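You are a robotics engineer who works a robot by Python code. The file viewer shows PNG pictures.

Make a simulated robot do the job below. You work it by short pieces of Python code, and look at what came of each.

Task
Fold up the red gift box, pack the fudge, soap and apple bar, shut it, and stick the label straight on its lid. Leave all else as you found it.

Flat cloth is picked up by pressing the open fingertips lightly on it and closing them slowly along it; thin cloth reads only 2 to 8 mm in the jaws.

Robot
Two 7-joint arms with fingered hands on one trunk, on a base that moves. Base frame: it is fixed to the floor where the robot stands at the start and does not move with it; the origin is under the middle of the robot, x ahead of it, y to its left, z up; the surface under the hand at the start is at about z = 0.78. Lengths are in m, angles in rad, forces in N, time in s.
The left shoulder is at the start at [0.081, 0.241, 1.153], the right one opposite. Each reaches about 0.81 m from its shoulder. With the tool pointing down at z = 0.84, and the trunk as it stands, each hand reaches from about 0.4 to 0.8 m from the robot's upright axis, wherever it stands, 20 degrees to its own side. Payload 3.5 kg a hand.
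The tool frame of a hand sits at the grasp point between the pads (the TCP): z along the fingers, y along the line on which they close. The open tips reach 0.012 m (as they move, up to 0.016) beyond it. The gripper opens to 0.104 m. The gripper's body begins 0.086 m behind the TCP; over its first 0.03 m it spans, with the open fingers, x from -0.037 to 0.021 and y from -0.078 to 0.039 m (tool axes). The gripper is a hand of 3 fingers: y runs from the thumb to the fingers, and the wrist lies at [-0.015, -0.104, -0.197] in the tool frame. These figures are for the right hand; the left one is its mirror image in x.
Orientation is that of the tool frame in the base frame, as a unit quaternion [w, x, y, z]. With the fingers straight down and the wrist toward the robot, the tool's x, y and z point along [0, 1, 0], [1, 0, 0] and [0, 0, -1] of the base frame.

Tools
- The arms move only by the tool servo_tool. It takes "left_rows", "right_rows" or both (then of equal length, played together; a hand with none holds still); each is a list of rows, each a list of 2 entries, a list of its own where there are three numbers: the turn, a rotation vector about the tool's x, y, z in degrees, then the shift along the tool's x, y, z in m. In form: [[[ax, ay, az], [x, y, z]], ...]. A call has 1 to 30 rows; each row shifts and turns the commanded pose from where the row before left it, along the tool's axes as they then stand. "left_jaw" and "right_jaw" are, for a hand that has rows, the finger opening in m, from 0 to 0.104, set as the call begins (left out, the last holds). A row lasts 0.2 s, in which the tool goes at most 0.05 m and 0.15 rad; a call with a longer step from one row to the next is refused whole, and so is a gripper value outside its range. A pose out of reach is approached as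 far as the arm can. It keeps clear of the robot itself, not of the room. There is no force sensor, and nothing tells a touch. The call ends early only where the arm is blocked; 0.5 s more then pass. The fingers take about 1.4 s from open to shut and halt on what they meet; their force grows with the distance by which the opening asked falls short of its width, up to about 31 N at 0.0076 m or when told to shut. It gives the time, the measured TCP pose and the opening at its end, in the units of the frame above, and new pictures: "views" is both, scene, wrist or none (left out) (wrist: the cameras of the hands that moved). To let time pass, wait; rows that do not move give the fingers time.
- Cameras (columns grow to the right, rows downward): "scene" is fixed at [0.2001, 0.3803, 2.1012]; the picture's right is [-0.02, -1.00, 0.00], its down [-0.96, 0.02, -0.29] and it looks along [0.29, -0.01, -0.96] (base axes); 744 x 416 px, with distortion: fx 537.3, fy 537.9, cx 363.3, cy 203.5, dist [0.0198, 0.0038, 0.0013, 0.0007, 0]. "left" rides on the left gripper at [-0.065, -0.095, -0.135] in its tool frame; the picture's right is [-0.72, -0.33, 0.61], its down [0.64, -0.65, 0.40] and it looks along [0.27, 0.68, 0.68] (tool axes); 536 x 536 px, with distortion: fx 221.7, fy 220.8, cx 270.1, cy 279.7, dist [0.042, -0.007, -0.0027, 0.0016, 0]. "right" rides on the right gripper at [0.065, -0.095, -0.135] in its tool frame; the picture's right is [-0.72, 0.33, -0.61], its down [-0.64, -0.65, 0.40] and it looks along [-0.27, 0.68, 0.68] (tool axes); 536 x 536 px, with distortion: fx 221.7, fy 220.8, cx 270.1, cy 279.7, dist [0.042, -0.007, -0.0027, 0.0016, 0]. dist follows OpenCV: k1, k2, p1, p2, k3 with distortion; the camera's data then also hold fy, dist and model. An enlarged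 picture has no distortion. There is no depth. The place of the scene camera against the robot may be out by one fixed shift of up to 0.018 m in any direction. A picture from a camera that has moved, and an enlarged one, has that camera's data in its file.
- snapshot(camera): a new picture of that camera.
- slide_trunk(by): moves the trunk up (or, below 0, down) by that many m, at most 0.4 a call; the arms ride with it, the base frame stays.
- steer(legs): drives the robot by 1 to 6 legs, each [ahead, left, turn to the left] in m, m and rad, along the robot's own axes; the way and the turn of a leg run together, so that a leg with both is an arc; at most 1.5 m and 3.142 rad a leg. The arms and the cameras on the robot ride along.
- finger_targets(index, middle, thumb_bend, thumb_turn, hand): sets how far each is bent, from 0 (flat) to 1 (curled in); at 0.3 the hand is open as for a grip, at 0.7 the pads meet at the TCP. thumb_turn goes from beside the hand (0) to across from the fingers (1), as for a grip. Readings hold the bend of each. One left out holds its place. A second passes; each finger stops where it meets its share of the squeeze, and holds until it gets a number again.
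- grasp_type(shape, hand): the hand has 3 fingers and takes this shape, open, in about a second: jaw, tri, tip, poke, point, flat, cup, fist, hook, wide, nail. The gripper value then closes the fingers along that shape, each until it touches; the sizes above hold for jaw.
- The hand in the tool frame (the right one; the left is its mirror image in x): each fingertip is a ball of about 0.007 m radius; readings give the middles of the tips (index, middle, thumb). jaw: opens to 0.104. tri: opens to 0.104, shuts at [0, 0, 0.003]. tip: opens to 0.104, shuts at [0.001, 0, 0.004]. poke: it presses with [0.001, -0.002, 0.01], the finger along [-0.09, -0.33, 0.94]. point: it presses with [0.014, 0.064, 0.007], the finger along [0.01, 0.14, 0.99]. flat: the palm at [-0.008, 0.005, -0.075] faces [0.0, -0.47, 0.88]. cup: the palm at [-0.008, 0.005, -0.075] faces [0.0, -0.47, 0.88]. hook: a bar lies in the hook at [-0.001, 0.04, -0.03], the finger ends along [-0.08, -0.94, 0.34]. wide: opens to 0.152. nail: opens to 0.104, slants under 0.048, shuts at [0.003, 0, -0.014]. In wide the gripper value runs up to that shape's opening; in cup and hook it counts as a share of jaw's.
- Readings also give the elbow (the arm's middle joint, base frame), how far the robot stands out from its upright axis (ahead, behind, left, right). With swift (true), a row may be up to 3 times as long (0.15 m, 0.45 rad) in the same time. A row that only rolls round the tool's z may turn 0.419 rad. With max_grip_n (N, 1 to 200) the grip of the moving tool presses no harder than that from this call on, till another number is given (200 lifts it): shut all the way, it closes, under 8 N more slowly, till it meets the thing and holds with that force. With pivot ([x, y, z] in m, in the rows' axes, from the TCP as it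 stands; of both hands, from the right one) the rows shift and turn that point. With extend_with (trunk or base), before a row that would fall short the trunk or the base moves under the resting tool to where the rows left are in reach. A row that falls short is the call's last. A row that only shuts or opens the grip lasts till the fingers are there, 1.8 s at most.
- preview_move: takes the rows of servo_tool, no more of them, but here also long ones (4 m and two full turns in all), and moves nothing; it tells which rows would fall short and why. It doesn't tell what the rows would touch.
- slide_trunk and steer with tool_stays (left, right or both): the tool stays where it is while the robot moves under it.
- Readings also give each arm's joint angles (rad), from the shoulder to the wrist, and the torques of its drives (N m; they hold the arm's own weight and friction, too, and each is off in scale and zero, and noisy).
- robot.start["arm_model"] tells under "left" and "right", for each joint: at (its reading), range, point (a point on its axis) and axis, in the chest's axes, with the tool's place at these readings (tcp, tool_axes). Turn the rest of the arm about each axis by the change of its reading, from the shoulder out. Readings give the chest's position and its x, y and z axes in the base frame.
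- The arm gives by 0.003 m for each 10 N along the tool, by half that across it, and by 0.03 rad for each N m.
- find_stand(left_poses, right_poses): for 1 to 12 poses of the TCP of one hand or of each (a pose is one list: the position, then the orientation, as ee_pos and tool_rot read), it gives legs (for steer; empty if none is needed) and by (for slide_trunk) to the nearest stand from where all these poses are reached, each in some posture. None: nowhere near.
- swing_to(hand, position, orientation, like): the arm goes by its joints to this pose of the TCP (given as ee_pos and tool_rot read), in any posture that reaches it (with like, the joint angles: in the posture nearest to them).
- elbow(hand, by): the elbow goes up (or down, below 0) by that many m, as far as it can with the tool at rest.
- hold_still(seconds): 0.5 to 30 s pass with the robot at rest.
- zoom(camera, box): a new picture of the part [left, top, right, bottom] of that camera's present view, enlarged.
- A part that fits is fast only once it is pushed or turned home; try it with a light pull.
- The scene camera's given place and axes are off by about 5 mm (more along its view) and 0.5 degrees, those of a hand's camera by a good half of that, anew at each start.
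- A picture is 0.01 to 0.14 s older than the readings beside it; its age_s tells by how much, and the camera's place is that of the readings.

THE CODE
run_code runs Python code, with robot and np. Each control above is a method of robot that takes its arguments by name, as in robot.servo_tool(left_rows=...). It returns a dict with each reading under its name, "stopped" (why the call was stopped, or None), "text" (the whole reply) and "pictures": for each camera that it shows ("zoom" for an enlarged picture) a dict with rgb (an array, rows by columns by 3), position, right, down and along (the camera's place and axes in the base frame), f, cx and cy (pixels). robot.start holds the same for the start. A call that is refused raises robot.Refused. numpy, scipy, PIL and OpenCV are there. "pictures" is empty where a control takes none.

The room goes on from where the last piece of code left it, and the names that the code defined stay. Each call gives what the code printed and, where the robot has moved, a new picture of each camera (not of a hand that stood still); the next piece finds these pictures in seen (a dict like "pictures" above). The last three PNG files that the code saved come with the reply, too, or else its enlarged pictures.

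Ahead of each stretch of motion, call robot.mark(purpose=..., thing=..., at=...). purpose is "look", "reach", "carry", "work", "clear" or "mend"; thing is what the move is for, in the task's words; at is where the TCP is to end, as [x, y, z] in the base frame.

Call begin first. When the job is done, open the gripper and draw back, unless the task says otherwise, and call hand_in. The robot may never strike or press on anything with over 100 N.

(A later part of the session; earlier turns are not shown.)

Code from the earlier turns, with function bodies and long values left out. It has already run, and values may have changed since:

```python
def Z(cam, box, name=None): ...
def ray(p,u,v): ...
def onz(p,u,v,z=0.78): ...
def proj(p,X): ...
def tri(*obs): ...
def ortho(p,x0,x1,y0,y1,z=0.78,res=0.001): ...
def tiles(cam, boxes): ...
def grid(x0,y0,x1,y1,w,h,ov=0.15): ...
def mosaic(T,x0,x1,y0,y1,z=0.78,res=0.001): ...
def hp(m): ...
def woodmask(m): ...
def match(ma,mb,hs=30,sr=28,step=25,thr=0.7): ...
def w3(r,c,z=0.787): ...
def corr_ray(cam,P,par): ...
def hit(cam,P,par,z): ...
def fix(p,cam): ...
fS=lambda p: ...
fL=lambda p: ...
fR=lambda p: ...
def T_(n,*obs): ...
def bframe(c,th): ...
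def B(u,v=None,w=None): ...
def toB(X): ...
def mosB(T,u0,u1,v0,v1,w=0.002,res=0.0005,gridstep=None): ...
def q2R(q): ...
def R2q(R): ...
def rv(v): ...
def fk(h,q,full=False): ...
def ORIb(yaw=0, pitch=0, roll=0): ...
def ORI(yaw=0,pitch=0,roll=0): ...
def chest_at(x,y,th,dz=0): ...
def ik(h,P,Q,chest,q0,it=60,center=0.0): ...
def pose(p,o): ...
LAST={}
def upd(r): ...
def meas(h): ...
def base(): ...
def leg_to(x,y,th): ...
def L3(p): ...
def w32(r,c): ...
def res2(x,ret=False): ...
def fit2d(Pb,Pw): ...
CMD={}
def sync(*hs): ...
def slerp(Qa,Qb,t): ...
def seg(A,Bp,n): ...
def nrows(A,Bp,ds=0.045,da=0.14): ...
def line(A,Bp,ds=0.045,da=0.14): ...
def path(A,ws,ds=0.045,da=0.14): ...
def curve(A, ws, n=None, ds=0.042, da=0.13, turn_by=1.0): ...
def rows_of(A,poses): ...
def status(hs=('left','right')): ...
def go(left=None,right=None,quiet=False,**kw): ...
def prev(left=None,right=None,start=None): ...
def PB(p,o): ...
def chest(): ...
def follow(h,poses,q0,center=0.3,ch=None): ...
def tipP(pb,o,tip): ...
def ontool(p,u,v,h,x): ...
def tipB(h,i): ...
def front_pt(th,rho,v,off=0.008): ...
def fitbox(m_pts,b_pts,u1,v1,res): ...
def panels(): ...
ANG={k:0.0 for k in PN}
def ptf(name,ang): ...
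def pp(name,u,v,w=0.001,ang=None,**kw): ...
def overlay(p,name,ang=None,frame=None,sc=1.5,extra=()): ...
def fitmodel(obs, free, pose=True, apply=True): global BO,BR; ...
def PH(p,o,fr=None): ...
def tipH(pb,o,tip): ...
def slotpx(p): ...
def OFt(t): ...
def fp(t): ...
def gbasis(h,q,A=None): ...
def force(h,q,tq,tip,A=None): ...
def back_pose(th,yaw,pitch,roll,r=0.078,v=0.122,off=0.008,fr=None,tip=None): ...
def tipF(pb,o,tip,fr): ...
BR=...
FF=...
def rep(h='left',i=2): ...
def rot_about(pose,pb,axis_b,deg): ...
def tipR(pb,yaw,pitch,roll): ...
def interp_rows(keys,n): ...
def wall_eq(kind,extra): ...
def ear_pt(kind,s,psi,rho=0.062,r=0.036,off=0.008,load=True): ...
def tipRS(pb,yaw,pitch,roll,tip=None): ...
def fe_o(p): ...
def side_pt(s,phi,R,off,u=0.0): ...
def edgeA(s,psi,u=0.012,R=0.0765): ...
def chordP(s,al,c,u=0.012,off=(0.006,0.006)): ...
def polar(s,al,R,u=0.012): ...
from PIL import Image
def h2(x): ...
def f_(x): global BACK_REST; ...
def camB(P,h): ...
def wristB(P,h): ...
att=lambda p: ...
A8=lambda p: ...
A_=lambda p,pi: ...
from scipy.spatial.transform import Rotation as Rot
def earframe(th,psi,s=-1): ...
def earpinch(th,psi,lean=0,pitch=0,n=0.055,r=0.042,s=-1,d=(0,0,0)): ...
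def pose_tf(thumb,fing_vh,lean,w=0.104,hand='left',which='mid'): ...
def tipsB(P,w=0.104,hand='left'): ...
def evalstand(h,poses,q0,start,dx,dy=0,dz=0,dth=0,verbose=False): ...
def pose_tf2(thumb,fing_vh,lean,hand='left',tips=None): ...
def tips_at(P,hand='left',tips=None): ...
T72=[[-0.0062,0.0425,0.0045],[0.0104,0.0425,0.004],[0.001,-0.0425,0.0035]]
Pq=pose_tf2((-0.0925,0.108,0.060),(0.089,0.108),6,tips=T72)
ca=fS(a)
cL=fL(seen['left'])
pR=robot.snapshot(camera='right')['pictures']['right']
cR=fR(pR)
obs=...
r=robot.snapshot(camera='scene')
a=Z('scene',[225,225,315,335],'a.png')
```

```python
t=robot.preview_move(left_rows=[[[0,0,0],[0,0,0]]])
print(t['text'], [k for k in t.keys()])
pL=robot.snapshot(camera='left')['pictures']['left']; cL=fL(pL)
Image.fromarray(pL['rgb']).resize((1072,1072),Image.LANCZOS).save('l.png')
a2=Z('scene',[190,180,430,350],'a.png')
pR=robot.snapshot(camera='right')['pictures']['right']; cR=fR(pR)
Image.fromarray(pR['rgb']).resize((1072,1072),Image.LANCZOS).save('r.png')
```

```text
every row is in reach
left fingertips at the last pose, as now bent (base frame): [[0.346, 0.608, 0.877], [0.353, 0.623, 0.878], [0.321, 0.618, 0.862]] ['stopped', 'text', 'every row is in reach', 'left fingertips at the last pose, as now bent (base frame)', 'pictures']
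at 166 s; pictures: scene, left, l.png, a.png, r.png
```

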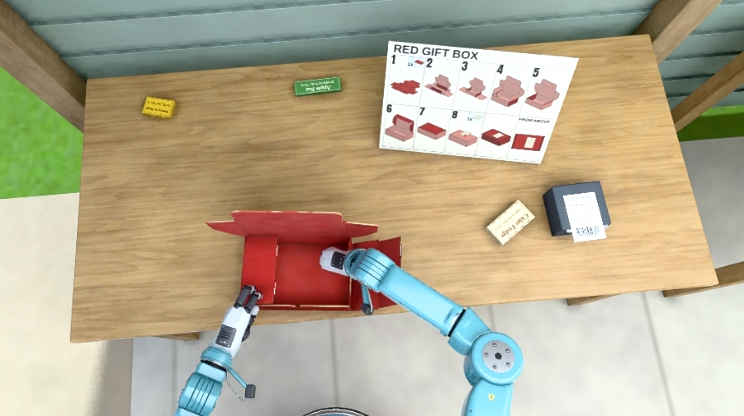

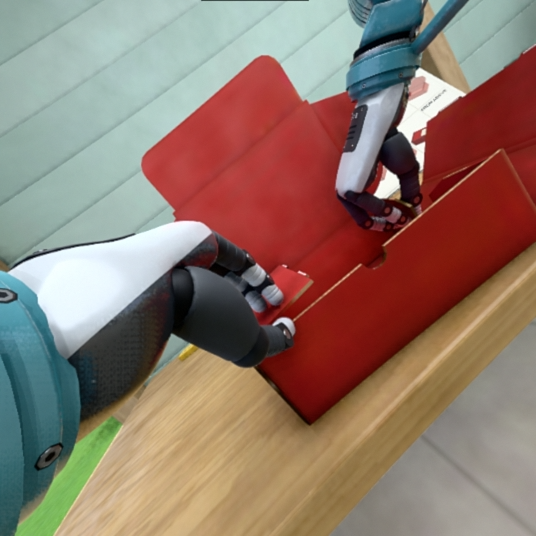

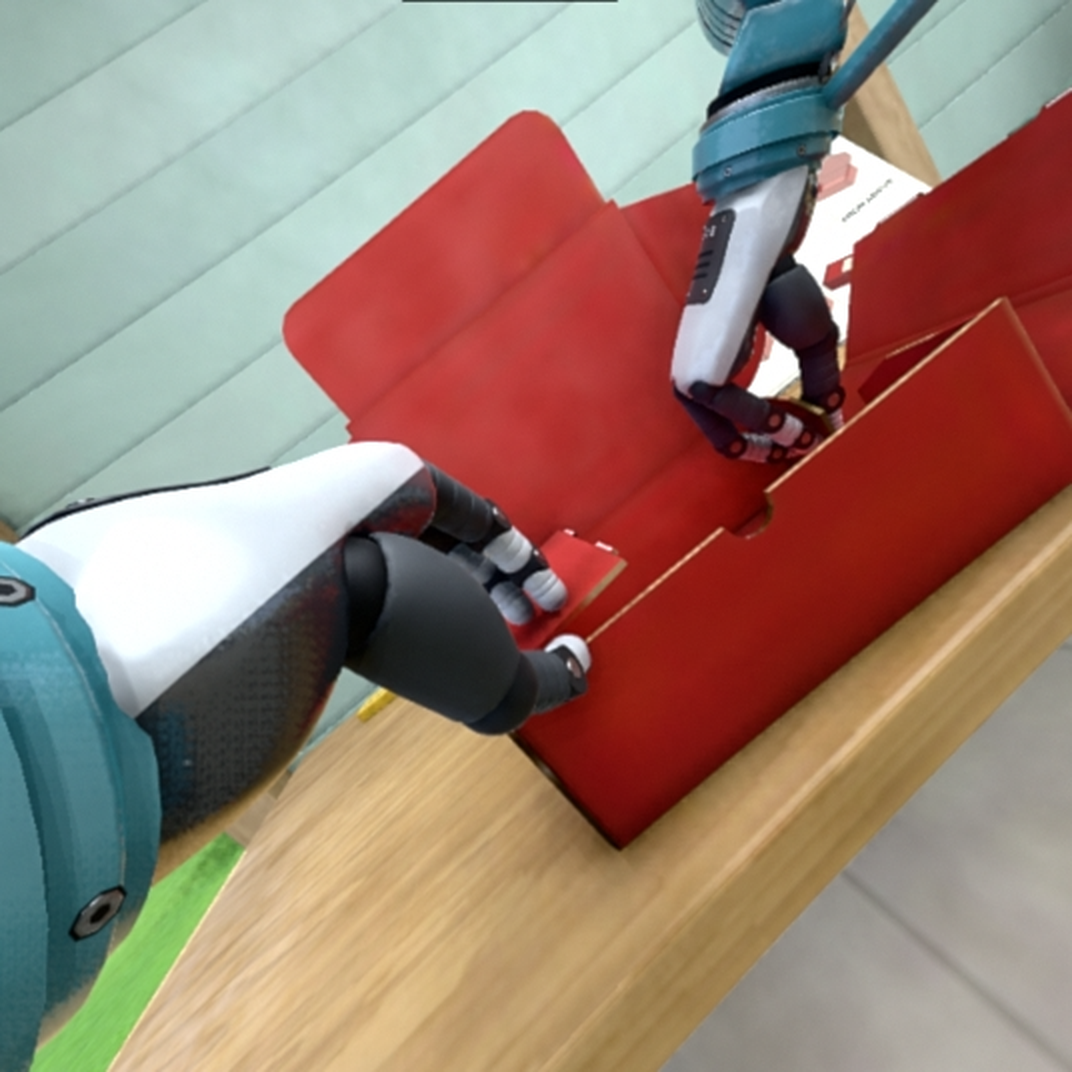

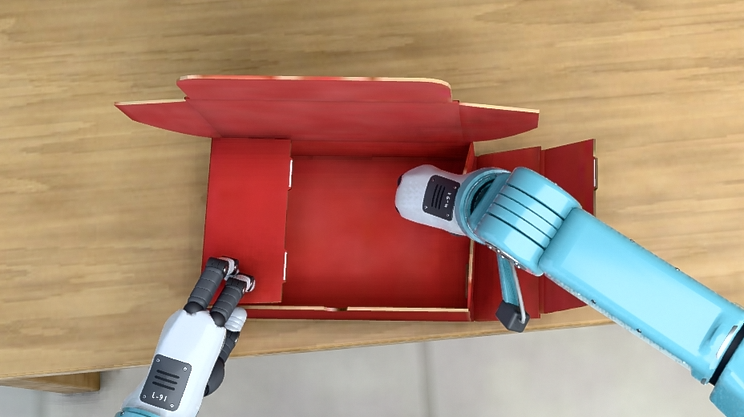

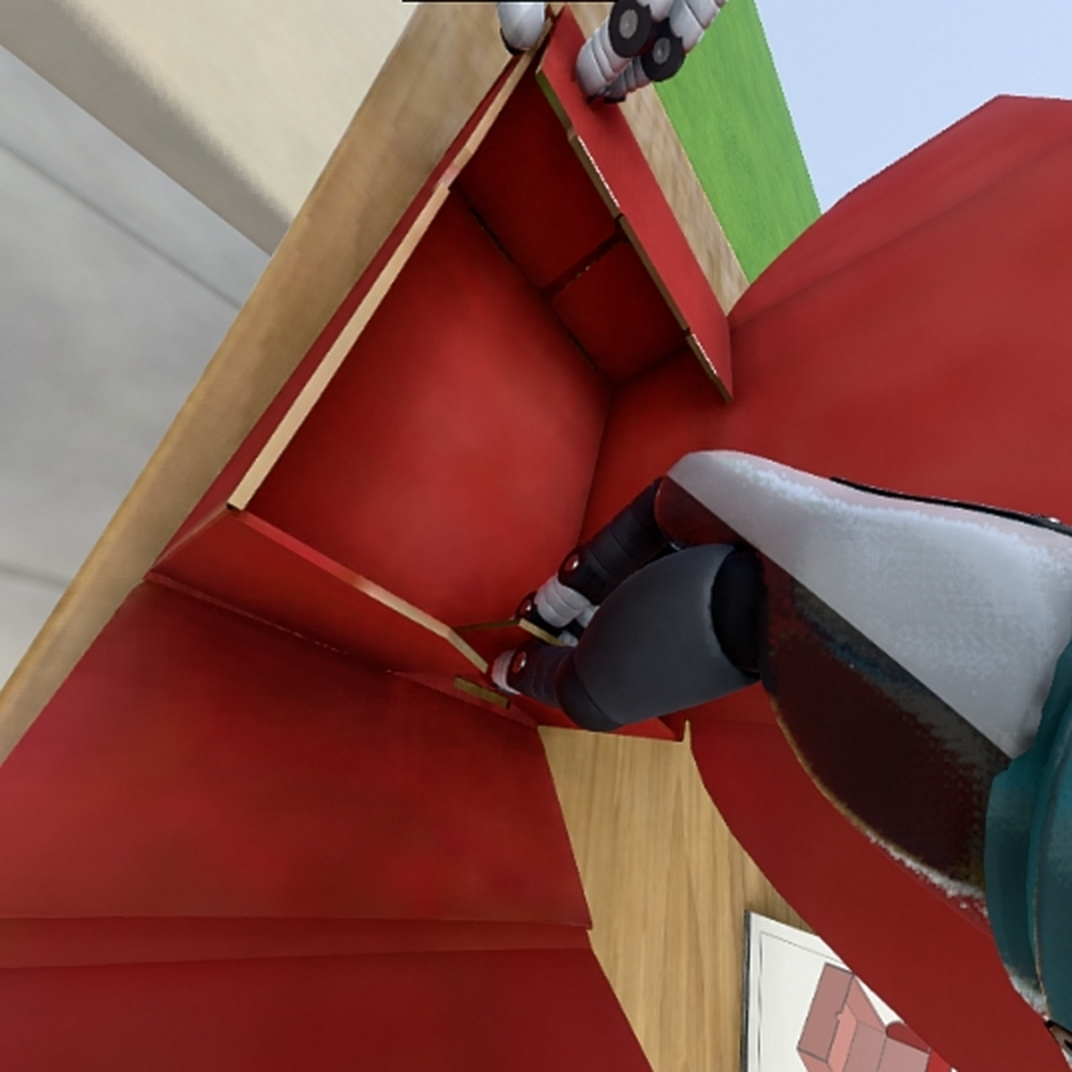

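```python
ca=fS(a2)
obs=[(cL,h2(622),h2(850),'base',-0.0835,0.1235,0.0),(cR,h2(538),h2(727),'base',0.0825,-0.1255,0.002),(cR,h2(146),h2(580),'base',-0.0825,-0.1255,0.002),(cR,h2(612),h2(386),'base',0.0815,0.122,0.002),
(ca,469,310,'front',-0.1595,-0.123,0.001),(cL,h2(1003),h2(298),'front',-0.1595,-0.123,0.001),(cR,h2(234),h2(503),'front',-0.1595,-0.123,0.001),(cL,h2(745),h2(510),'front',-0.1595,0,0.001),(ca,335,308,'front',-0.1595,0,0.001),
(ca,472,143,'back',0.159,-0.123,0.001),
(ca,115,103,'dustL',0.288,0.1837,0.001),(ca,539,111,'dustR',0.288,-0.1837,0.001),(cR,h2(1000),h2(96),'dustL',0.288,0.1837,0.001),
(ca,291,140,'inL',0.0757,0.2868,0.001),(ca,282,302,'inL',-0.0757,0.2868,0.001),(cL,h2(625),h2(563),'inL',-0.0757,0.2868,0.001),(cR,h2(731),h2(400),'inL',0.0757,0.2868,0.001),(cR,h2(539),h2(73),'inL',-0.0757,0.2868,0.001),
(ca,212,138,'sideL',0.0825,0.2043,0.0),(ca,594,139,'inR',0.0757,-0.2868,0.001),(ca,541,147,'sideR',0.0825,-0.2043,0.001),(cR,h2(591),h2(929),'sideR',0.0825,-0.2043,0.002),(cR,h2(450),h2(634),'feR',-0.142,-0.2,0.001)]
fitmodel(obs,['front','back','sideL','inL','lid','sideR','feR','inR'],pose=True)
overlay(cL,'o3.png',sc=2); overlay(cR,'o2.png',sc=2)
tp=np.array([[0.346, 0.608, 0.877], [0.353, 0.623, 0.878], [0.321, 0.618, 0.862]])
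print([np.round(toB(x),4) for x in tp]); P=CMD['left']; print(np.round((tp-P[0])@P[1],4))
```

```text
shift [0.0056 0.002 ] turn -3.02 {'front': 93.0, 'back': 92.8, 'sideL': 88.9, 'inL': 48.5, 'lid': -2.2, 'sideR': 37.6, 'feR': 94.2, 'inR': 2.2} res mm [2.8 4.2 3.8 2.3 1.  0.8 1.9 0.9 1.3 0.7 1.2 0.9 5.2 1.2 1.3 3.4 2.8 2.7 3.9 0.3 1.5 4.7 8.1]
BO [0.4037 0.5239 0.781 ] heading -2.50
[array([-0.0613,  0.0815,  0.096 ]), array([-0.055 ,  0.0968,  0.097 ]), array([-0.0868,  0.0904,  0.081 ])]
[[-0.0045  0.0191  0.0032]
 [ 0.0118  0.0222  0.0025]
 [-0.0014 -0.0114 -0.0001]]
at 166 s; pictures: o3.png, o2.png
```

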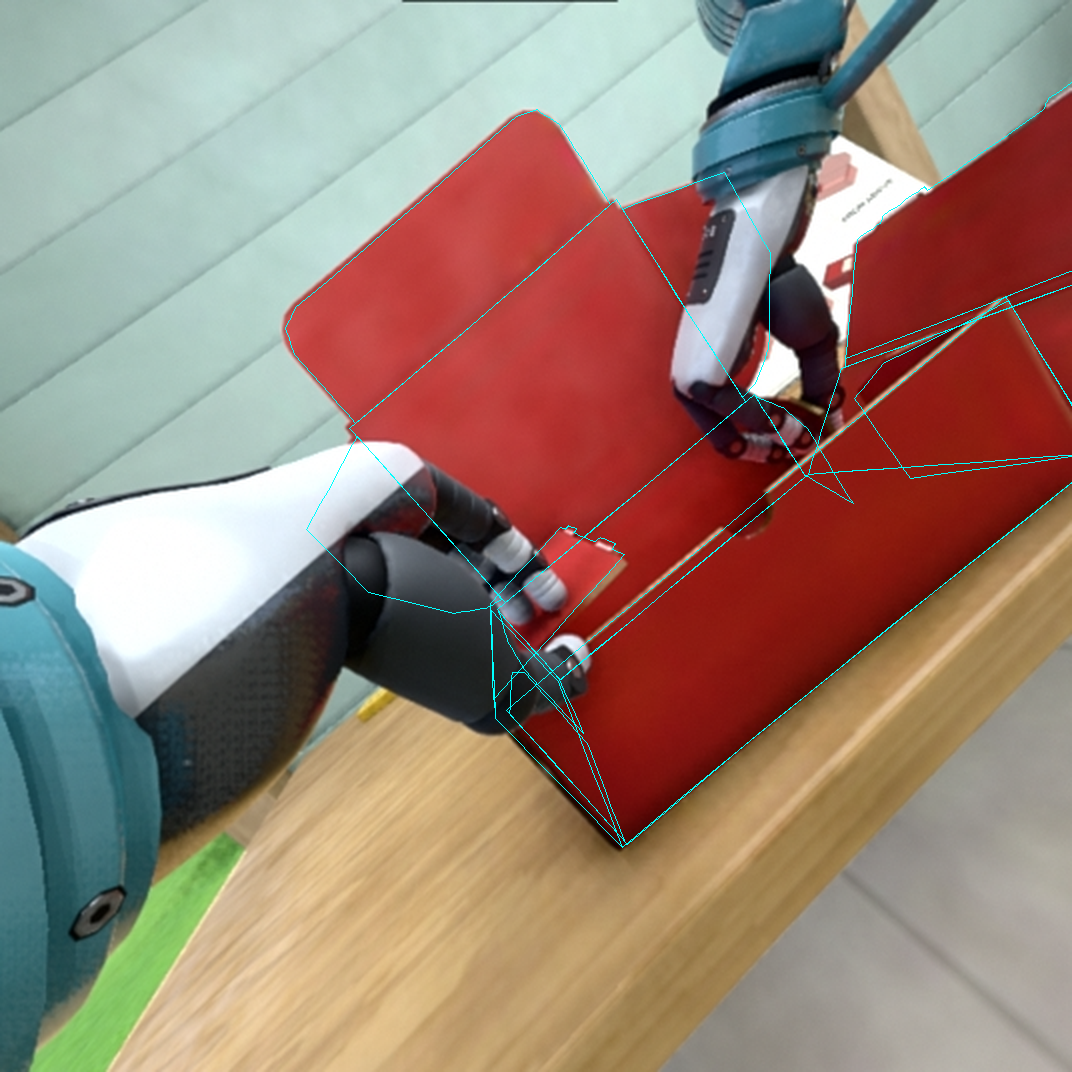

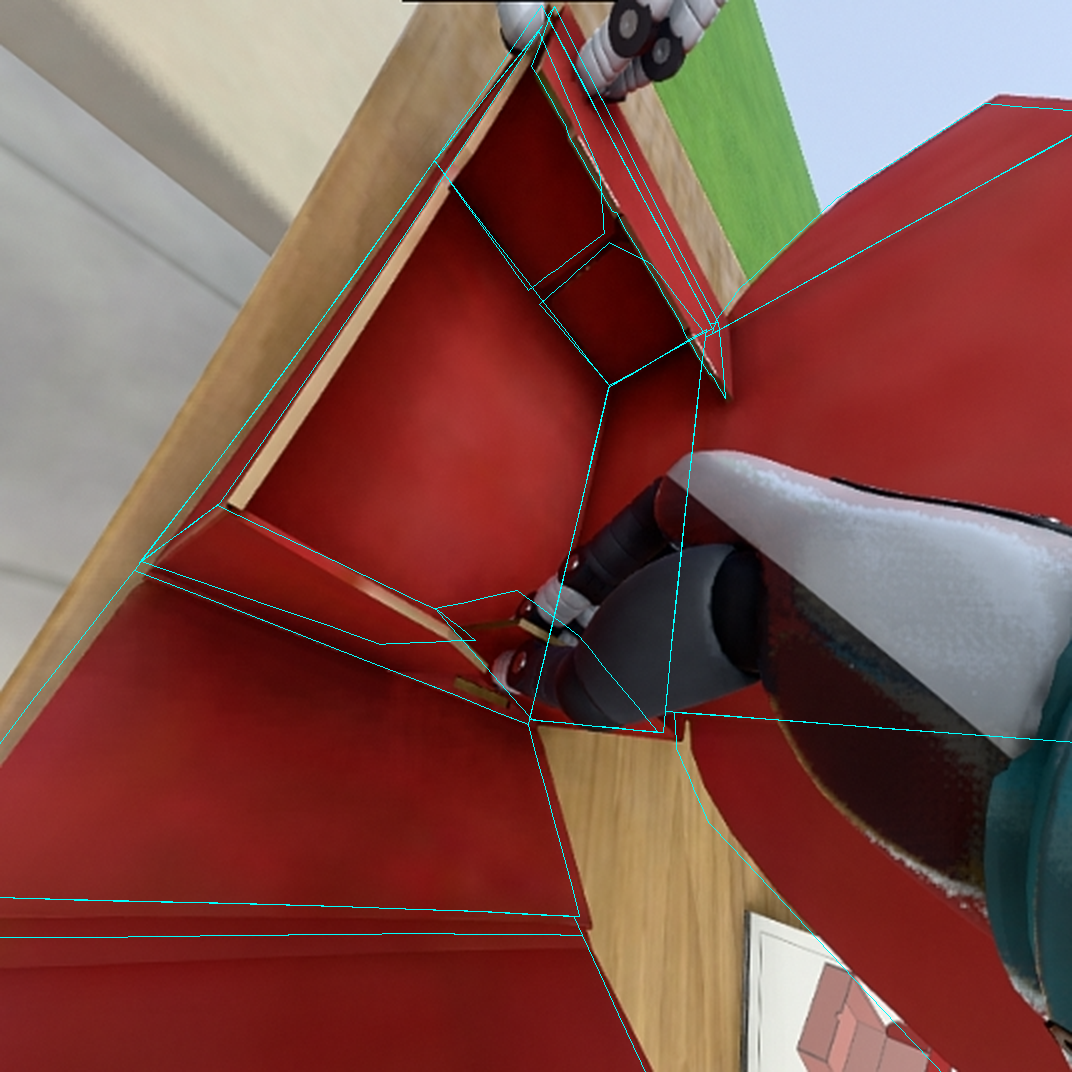

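```python
robot.mark(purpose='work',thing='red gift box, left inner wall',at=list(CMD['left'][0]))
r=robot.finger_targets(index=0.48,middle=0.48,thumb_bend=0.60,hand='left'); upd(r)
status(); print([np.round(tipB('left',i),4) for i in range(3)],FF('left'),FF('right'),LAST['left_fingertips'],LAST['left_bend'])
a=Z('scene',[190,180,430,350],'a.png')
```

```text
left B [-0.0761  0.0897  0.088 ] err [ 0.0011 -0.      0.0007] rot 0.4 grip 0.0351 fingers q [0.216, 0.372, -0.419, 2.171, 0.113, -0.787, 0.351] tq [4.74, 1.18, 1.39, 3.48, 0.02, 0.18, 0.05]
right B [ 0.0278 -0.1056  0.0443] err [0.0005 0.0015 0.0086] rot 1.2 grip 0.0001 jaw q [1.44, 0.503, -1.503, 1.384, 1.283, -0.885, -0.354] tq [10.92, -0.21, 3.54, 1.84, 0.41, -0.09, 0.08]
[array([-0.0463,  0.0789,  0.1075]), array([-0.0452,  0.0934,  0.1026]), array([-0.0868,  0.0903,  0.0802])] [-0.3 -0.3 -2.8] [-1.2  1.3 -6.6] [[-0.004, 0.0369, 0.0026], [0.0106, 0.0324, 0.0041], [-0.0017, -0.0131, 0.0004]] [0.48, 0.51, 0.6, 1.0]
at 167 s; pictures: scene, a.png
```

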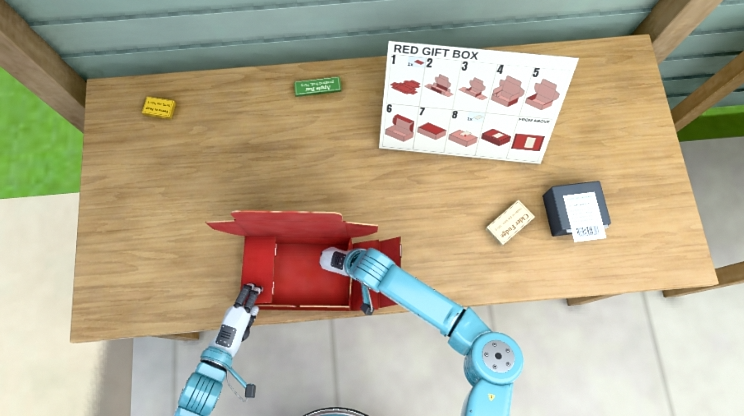

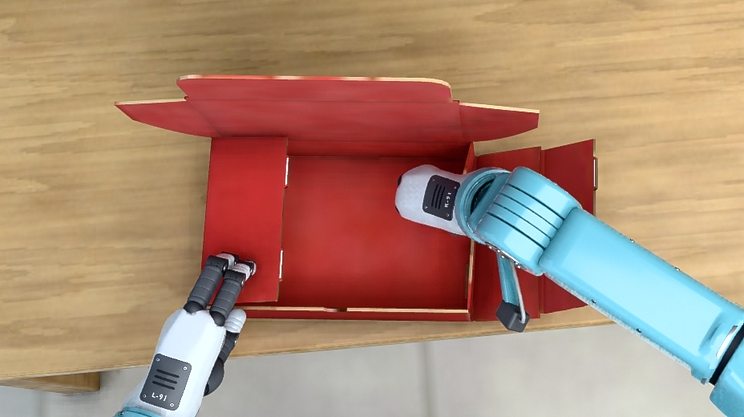

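```python
TC=[[-0.004,0.0355,0.003],[0.0106,0.033,0.004],[-0.0017,-0.0131,0.0004]]
Kr=[pose_tf2((-0.0895,0.085,0.075),(0.081,0.099),4,tips=TC),
    pose_tf2((-0.091,0.079,0.069),(0.075,0.090),2,tips=TC),
    pose_tf2((-0.091,0.076,0.064),(0.071,0.080),-2,tips=TC),
    pose_tf2((-0.091,0.076,0.059),(0.071,0.070),-6,tips=TC)]
for P in Kr: print(tips_at(P,tips=TC).tolist())
Pp=(CMD['right'][0]+BR@np.array([0.0015,0,0.002]),CMD['right'][1])
print(robot.preview_move(left_rows=rows_of(CMD['left'],Kr))['text'])
robot.mark(purpose='work',thing='red gift box, left inner wall',at=list(Kr[-1][0]))
r=go(left=Kr,right=[Pp]*4)
print([np.round(tipB('left',i),4) for i in range(3)],FF('left'),FF('right'),LAST['left_fingertips'],LAST['left_bend'])
a=Z('scene',[190,180,430,350],'a.png')
```

```text
[[-0.0493, 0.0737, 0.1001], [-0.0476, 0.0883, 0.0979], [-0.0895, 0.085, 0.075]]
[[-0.049, 0.0677, 0.0909], [-0.0477, 0.0823, 0.0891], [-0.091, 0.079, 0.069]]
[[-0.0468, 0.0636, 0.0804], [-0.0458, 0.0784, 0.0796], [-0.091, 0.076, 0.064]]
[[-0.0452, 0.0636, 0.0699], [-0.0445, 0.0784, 0.0701], [-0.091, 0.076, 0.059]]
every row is in reach
left fingertips at the last pose, as now bent (base frame): [[0.363, 0.59, 0.85], [0.362, 0.605, 0.85], [0.316, 0.604, 0.839]]
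left B [-0.0797  0.0747  0.0618] err [-0.0011 -0.0002 -0.0015] rot 0.4 grip 0.0347 fingers q [0.422, 0.227, -0.593, 2.105, -0.077, -1.332, 0.326] tq [7.14, -0.86, 1.57, 3.05, -0.38, 0.35, 0.02]
right B [ 0.028  -0.1056  0.0445] err [-0.0008  0.0015  0.0068] rot 1.0 grip 0.0001 jaw q [1.44, 0.501, -1.503, 1.381, 1.286, -0.887, -0.358] tq [12.54, -0.08, 4.64, 1.69, 0.22, 0.08, 0.05]
[array([-0.0451,  0.0631,  0.0693]), array([-0.0488,  0.0807,  0.068 ]), array([-0.0921,  0.0758,  0.0575])] [ 2.   0.4 -3. ] [-0.6  0.6 -3.8] [[-0.004, 0.0369, 0.0026], [0.0123, 0.0293, 0.0039], [-0.0017, -0.0131, 0.0004]] [0.48, 0.53, 0.61, 1.0]
at 168 s; pictures: scene, left, a.png
```

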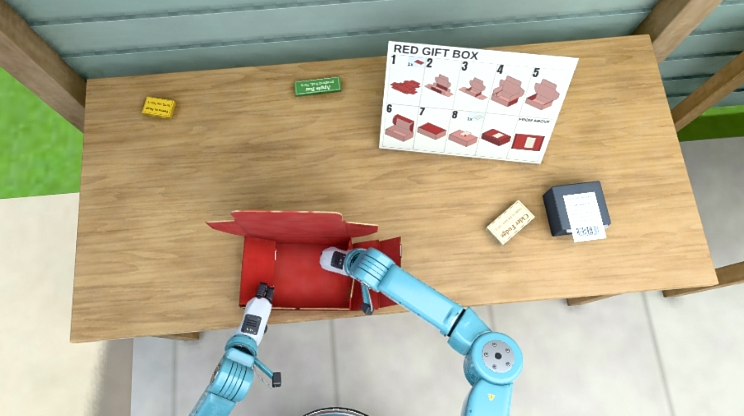

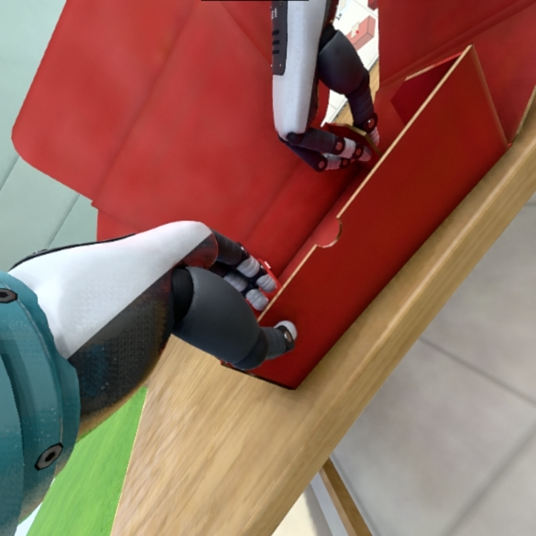

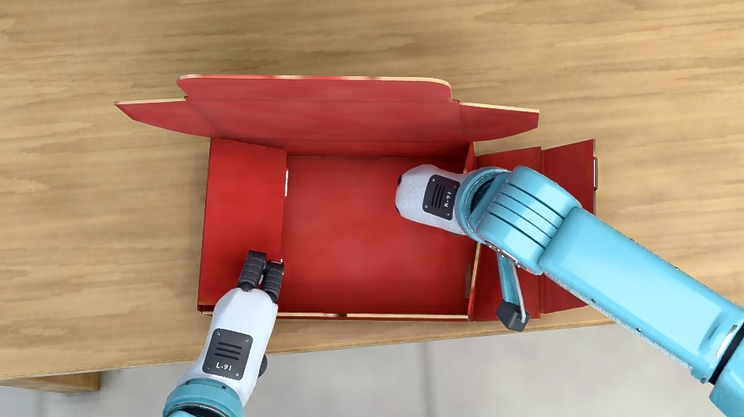

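```python
e=Z('right',[200,0,420,220],'e.png'); g=Z('scene',[225,225,315,335],'g.png')
ca=fS(a); cL=fL(seen['left'])
ANG.update(sideL=85,stripL=60,inL=60,front=89)
obs=[(ca,287,150,'inL',0.0757,0.2868,0.001),(ca,210,138,'sideL',0.0825,0.2043,0.0),(ca,198,309,'sideL',-0.0825,0.2043,0.0),(ca,469,315,'front',-0.1595,-0.123,0.001),(cL,471,45,'front',-0.1595,-0.123,0.001),(cL,221,364,'sideL',-0.0825,0.2043,0.0),(cL,295,390,'base',-0.0835,0.1235,0.0)]
fitmodel(obs,['front','sideL','inL'],pose=False)
overlay(fR(e),'o2.png',sc=1.5); overlay(fS(g),'o1.png',sc=1.5)
```

```text
shift [-0.  0.] turn 0.00 {'front': 88.5, 'sideL': 89.2, 'inL': 67.8} res mm [2.1 3.8 1.1 0.5 1.3 0.9 2.5]
BO [0.4037 0.5239 0.781 ] heading -2.50
at 168 s; pictures: g.png, o2.png, o1.png
```

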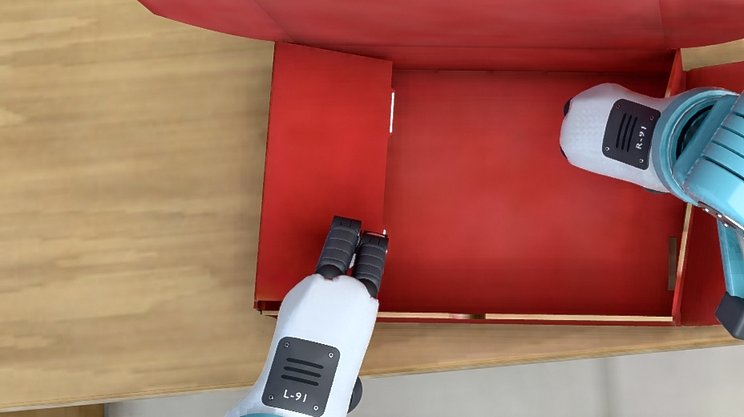

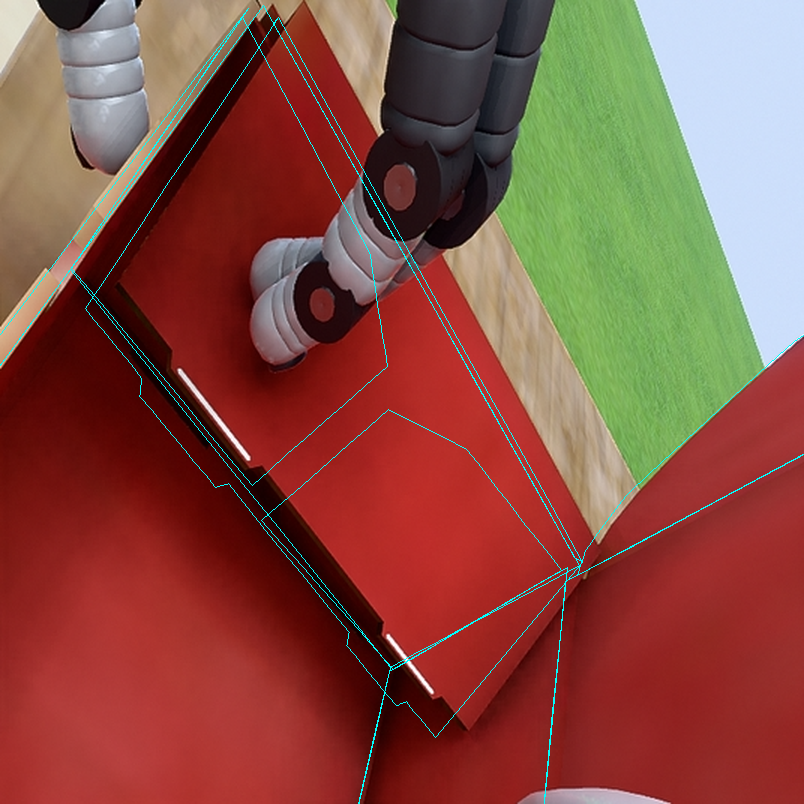

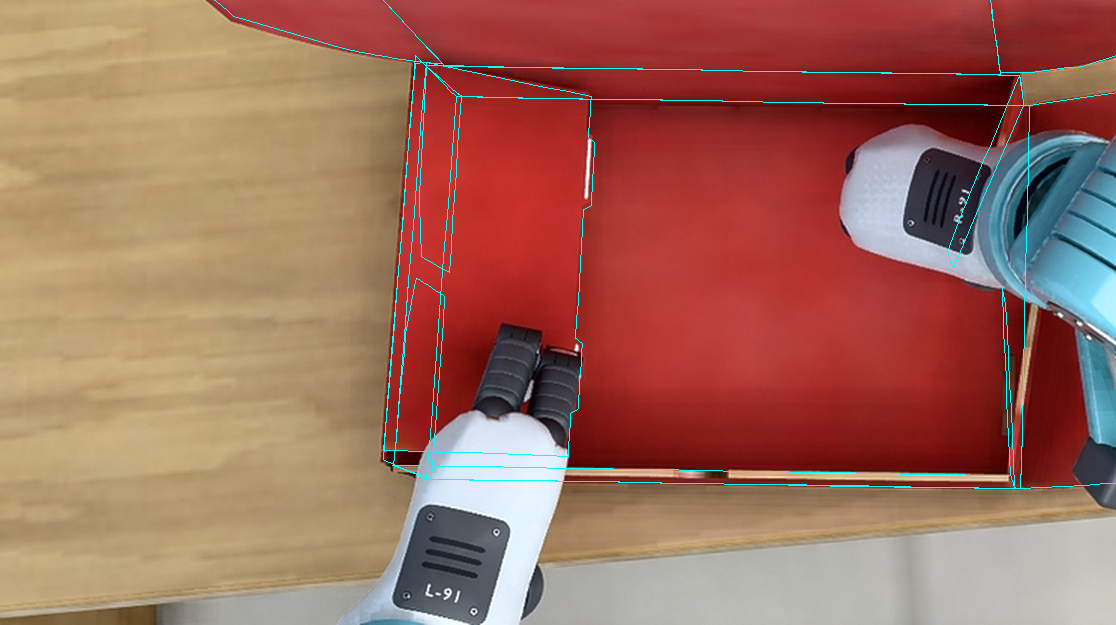

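```python
T100=np.array([[-0.0063,0.0565,0.003],[0.0113,0.0565,0.004],[-0.0005,-0.057,0.0028]])
def swingpose(yaw,pitch,lean,u,vh,tips=T100,s=1):
    Q=(Rot.from_euler('z',yaw,degrees=True).as_matrix()@np.array([[0,1,0],[1,0,0],[0,0,-1.]]))
    Q=Q@Rot.from_rotvec([-np.radians(pitch),0,0]).as_matrix()@Rot.from_rotvec([0,-np.radians(lean)*s,0]).as_matrix()
    f=[Q@t for t in tips[:2]]; nrm=np.array([0,-0.57*s,0.82])
    k=int(np.argmin([x@nrm for x in f])); mid=(f[0]+f[1])/2
    P=np.array([u-mid[0],vh[0]-f[k][1],vh[1]-f[k][2]])
    return (B(P),BR@Q)
Qc=BR.T@CMD['left'][1]; print(np.round(Qc,2))
N=11; sw=[]
for i in range(1,N+1):
    f=i/N
    sw.append(swingpose(-6-84*f,12*(1-f)+2*f,-6*(1-f),-0.024+0.018*f,(0.082+0.004*f,0.066-0.006*f)))
for P in sw[::2]: print(tips_at(P,tips=T100).tolist(),np.round(wristB(P,'left'),3))
rw=rows_of(CMD['left'],sw); print([round(float(np.linalg.norm(x[0])),1) for x in rw],[round(float(np.linalg.norm(x[1])),3) for x in rw])
print(robot.preview_move(left_rows=rw)['text'])
```

```text
[[ 0.18  0.94  0.3 ]
 [ 0.97 -0.21  0.07]
 [ 0.13  0.28 -0.95]]
[[-0.0244, 0.0652, 0.0648], [-0.0204, 0.0824, 0.0655], [-0.1314, 0.0971, 0.0437]] [-0.215  0.114  0.231]
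[[-0.0233, 0.0676, 0.064], [-0.0149, 0.0831, 0.0644], [-0.1187, 0.1269, 0.0464]] [-0.187  0.165  0.237]
[[-0.022, 0.0712, 0.0633], [-0.0097, 0.0838, 0.0633], [-0.0987, 0.1538, 0.0491]] [-0.148  0.207  0.242]
[[-0.0201, 0.0756, 0.0625], [-0.0049, 0.0845, 0.0622], [-0.0726, 0.1759, 0.0518]] [-0.1    0.237  0.246]
[[-0.0178, 0.0807, 0.0618], [-0.0008, 0.0853, 0.0611], [-0.042, 0.1915, 0.0545]] [-0.047  0.253  0.251]
[[-0.0148, 0.086, 0.061], [0.0028, 0.086, 0.06], [-0.009, 0.1995, 0.0572]] [0.006 0.253 0.255]
[5.9, 7.8, 7.8, 7.8, 7.8, 7.8, 7.8, 7.8, 7.7, 7.7, 7.7] [0.011, 0.009, 0.009, 0.009, 0.009, 0.01, 0.01, 0.01, 0.01, 0.01, 0.009]
every row is in reach
left fingertips at the last pose, as now bent (base frame): [[0.396, 0.63, 0.84], [0.411, 0.638, 0.839], [0.4, 0.68, 0.841]]
at 168 s; pictures: scene
```

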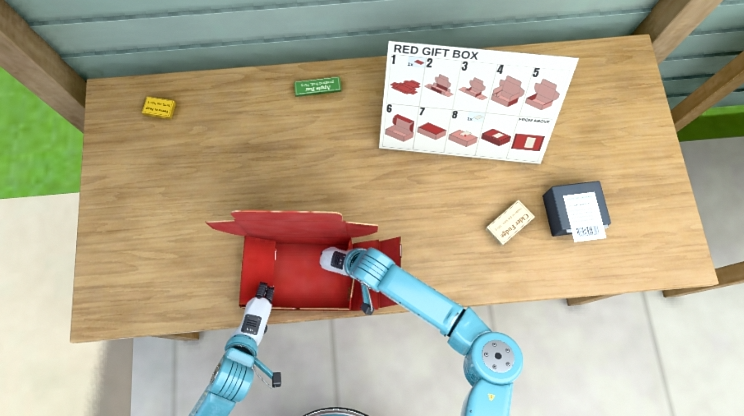

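```python
sw2=seg(CMD['left'],sw[0],2)+sw[1:]
robot.mark(purpose='work',thing='red gift box, left inner wall',at=list(sw2[-1][0]))
r=go(left=sw2,left_jaw=0.10)
print([np.round(tipB('left',i),4) for i in range(3)],FF('left'),FF('right'),LAST['left_fingertips'],LAST['left_bend'])
a=Z('scene',[190,180,430,350],'a.png'); e=Z('right',[200,0,420,220],'e.png')
```

```text
left B [-0.0085  0.1406  0.063 ] err [ 0.    -0.002  0.001] rot 0.4 grip 0.0962 jaw q [1.194, 0.279, -0.623, 0.862, 1.347, -1.595, -1.377] tq [12.84, 2.27, 2.15, 2.59, -0.33, -0.07, 0.08]
[array([-0.015 ,  0.0837,  0.0622]), array([0.002 , 0.0855, 0.0611]), array([-0.0075,  0.1988,  0.0591])] [ 0.1  2.  -4.3] [ 1.  -0.2 -4.2] [[-0.0062, 0.0569, 0.0029], [0.0108, 0.055, 0.0039], [0.0006, -0.0583, 0.0018]] [0.32, 0.33, 0.33, 0.97]
at 171 s; pictures: scene, left, a.png, e.png
```

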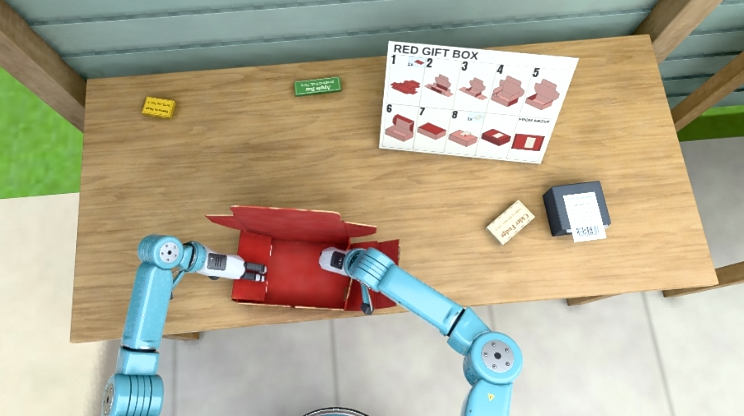

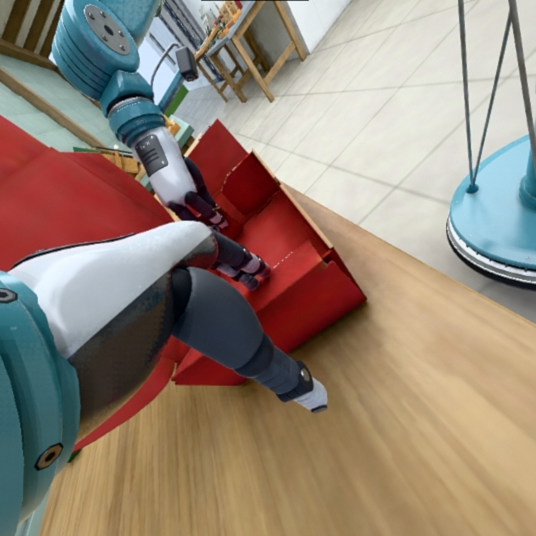

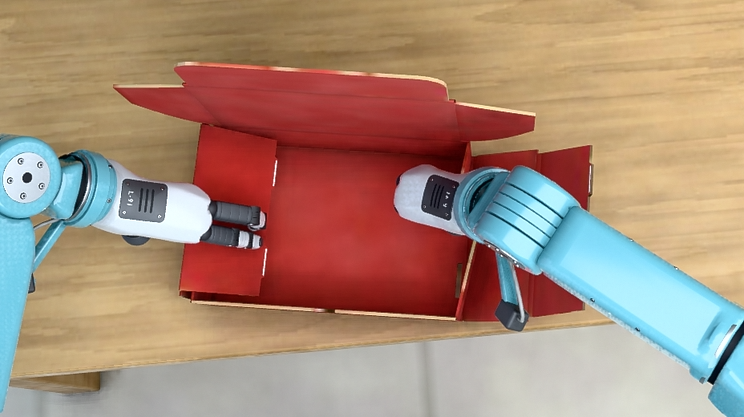

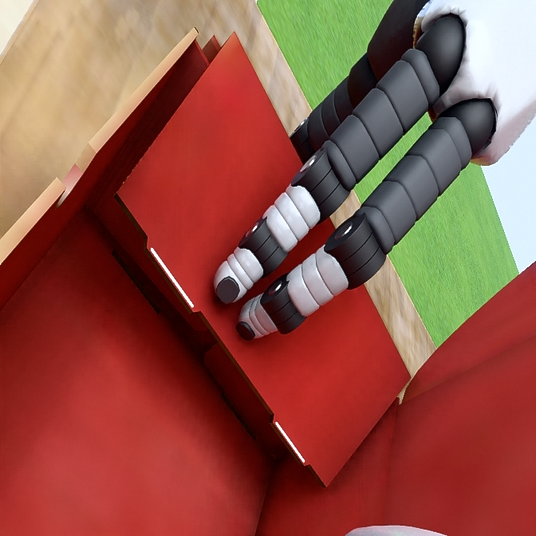

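```python
ca=fS(a); cL=fL(seen['left']); ce=fR(e)
ANG.update(sideL=82,stripL=58,inL=62,front=84)
obs=[(ca,459,280,'base',-0.0433,-0.1195,0.002),(cL,367,300,'base',-0.0825,0.1265,0.0),
(ca,455,319,'front',-0.1595,-0.123,0.001),(ca,191,300,'front',-0.1595,0.123,0.001),(cL,252,151,'front',-0.1595,-0.123,0.001),(cL,331,246,'front',-0.1595,0.123,0.001),(ce,195,29,'front',-0.1595,0.123,0.001),
(ca,469,142,'back',0.159,-0.123,0.001),
(ca,113,86,'dustL',0.288,0.1837,0.001),(ca,535,115,'dustR',0.288,-0.1837,0.001),
(ca,277,141,'inL',0.0757,0.2868,0.001),(ca,259,296,'inL',-0.0757,0.2868,0.001),(ce,327,488,'inL',0.0757,0.2868,0.0),(ce,116,194,'inL',-0.0757,0.2868,0.0),
(ca,201,124,'sideL',0.0825,0.2043,0.0),(ca,179,294,'sideL',-0.0825,0.2043,0.0),(cL,174,383,'sideL',0.0825,0.2043,0.0),(cL,333,261,'sideL',-0.0825,0.2043,0.0),(ca,591,145,'inR',0.0757,-0.2868,0.001),(ca,538,153,'sideR',0.0825,-0.2043,0.001)]
fitmodel(obs,['front','back','sideL','inL','lid','sideR','inR'],pose=True)
overlay(cL,'o3.png',sc=2); overlay(ca,'o1.png'); overlay(ce,'o2.png')
print([np.round(tipB('left',i),4) for i in range(3)],[np.round(tipB('right',i),4) for i in range(3)])
print(np.round(pp('inL',0,0.2868),4),np.round(pp('inL',0,0.2103),4),np.round(pp('sideL',0,0.2043),4))
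```

```text
shift [0.006  0.0077] turn -2.83 {'front': 86.8, 'back': 92.2, 'sideL': 82.6, 'inL': 64.9, 'lid': -1.1, 'sideR': 33.7, 'inR': 7.9} res mm [1.2 1.9 1.2 0.7 1.8 1.5 2.5 0.5 0.7 0.7 3.6 3.2 1.8 3.1 3.1 2.8 2.6 1.9 0.5 2.1]
BO [0.4101 0.5314 0.781 ] heading -5.34
[array([-0.0248,  0.0749,  0.0622]), array([-0.0079,  0.0775,  0.0611]), array([-0.023 ,  0.1902,  0.0591])] [array([ 0.0239, -0.1072,  0.0388]), array([ 0.0403, -0.1089,  0.043 ]), array([ 0.0261, -0.1193,  0.0414])]
[0.     0.0619 0.05  ] [0.    0.131 0.083] [0.     0.1356 0.0791]
at 171 s; pictures: o3.png, o1.png, o2.png
```

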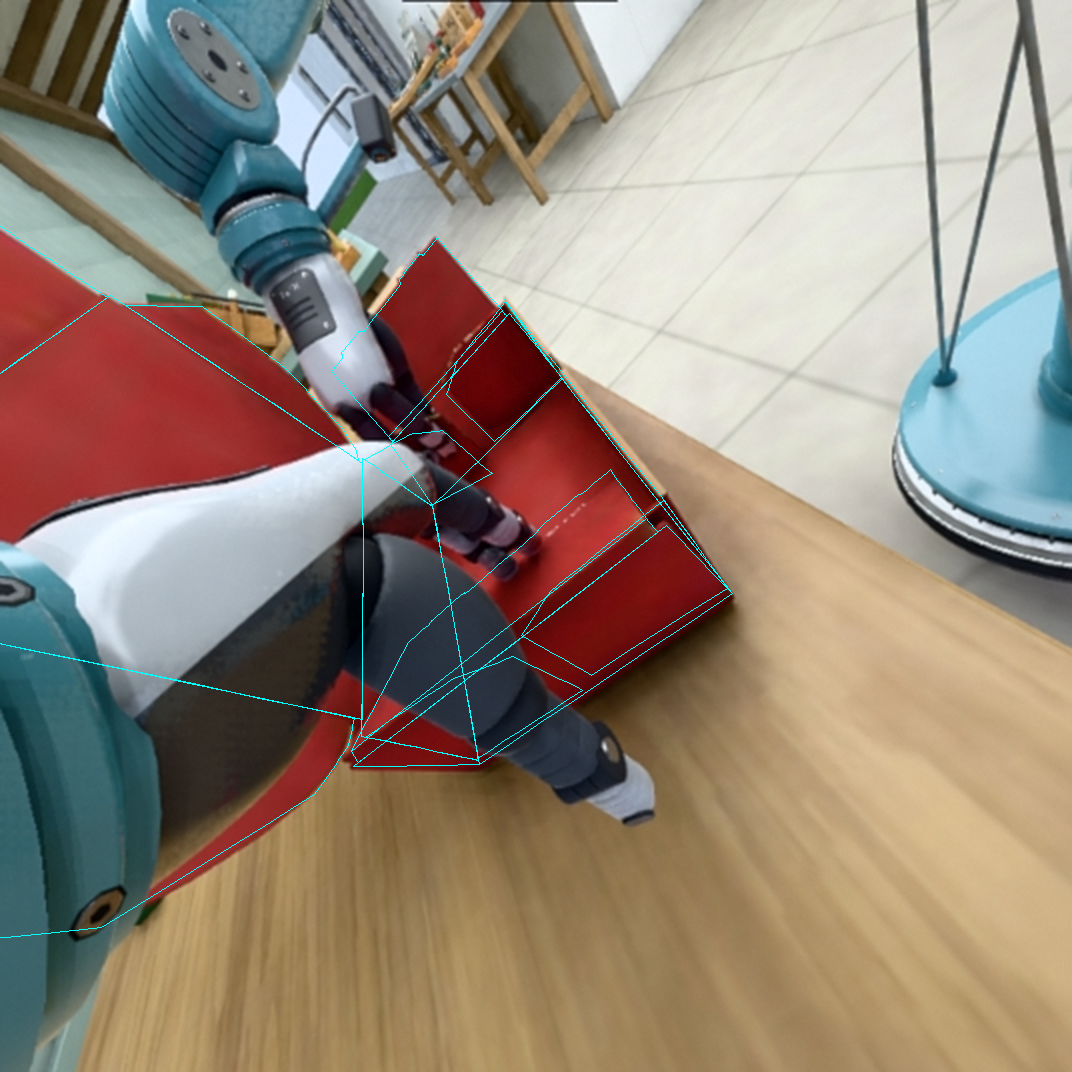

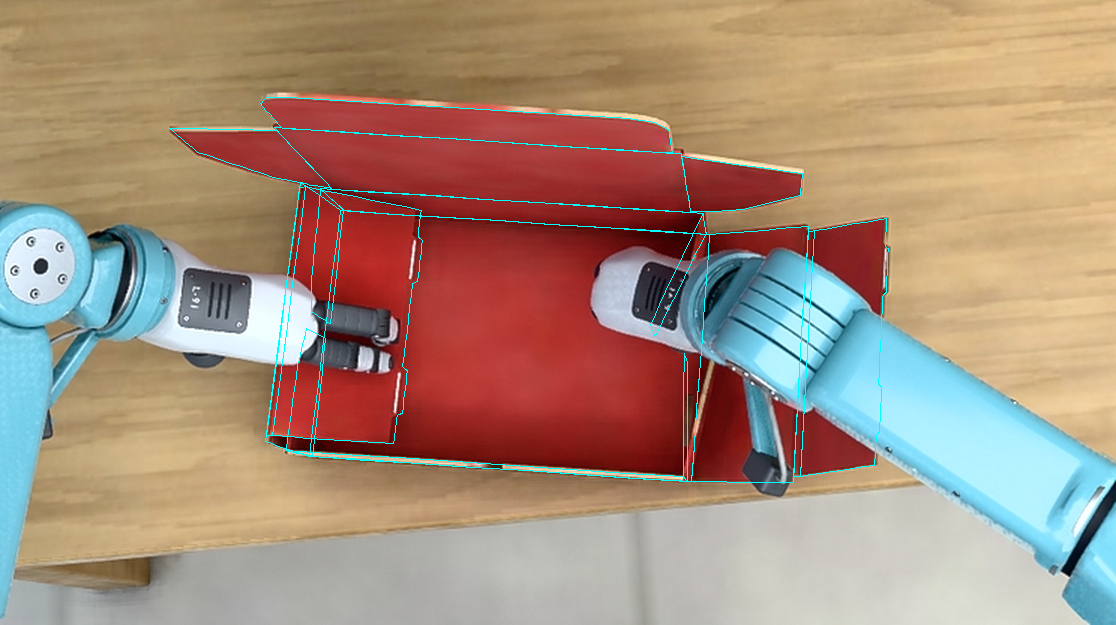

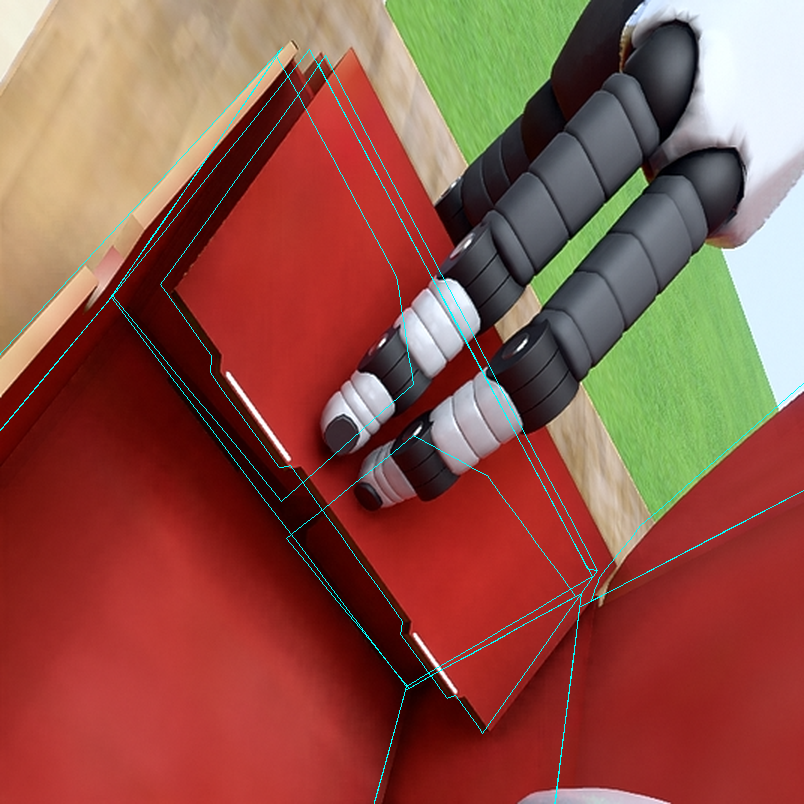

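```python
robot.mark(purpose='work',thing='red gift box, left inner wall',at=list(CMD['left'][0]))
r=robot.finger_targets(index=0.53,middle=0.53,thumb_bend=0.69,hand='left'); upd(r)
status(); print([np.round(tipB('left',i),4) for i in range(3)],FF('left'),FF('right'),LAST['left_fingertips'],LAST['left_bend'])
a=Z('scene',[190,180,430,350],'a.png'); e=Z('right',[200,0,420,220],'e.png')
```

```text
left B [-0.0208  0.1337  0.0608] err [ 0.0004 -0.0003 -0.0012] rot 0.3 grip 0.0307 fingers q [1.196, 0.278, -0.625, 0.859, 1.342, -1.592, -1.374] tq [15.37, -0.61, 2.79, 3.74, 0.82, 0.21, 0.02]
right B [ 0.0286 -0.1098  0.0436] err [0.0002 0.0038 0.0059] rot 0.9 grip 0.0001 jaw q [1.44, 0.499, -1.501, 1.379, 1.292, -0.887, -0.363] tq [12.56, 1.18, 4.53, 1.01, 0.01, -0.01, 0.02]
[array([-0.0265,  0.0943,  0.0549]), array([-0.0077,  0.0929,  0.0584]), array([-0.0228,  0.1393,  0.0597])] [ 0.8 -1.8 -0.5] [ 0.3 -0.5 -4. ] [[-0.0076, 0.0388, 0.0073], [0.0111, 0.0413, 0.0038], [-0.0017, -0.0058, 0.0009]] [0.42, 0.44, 0.69, 1.0]
at 173 s; pictures: scene, left, a.png, e.png
```

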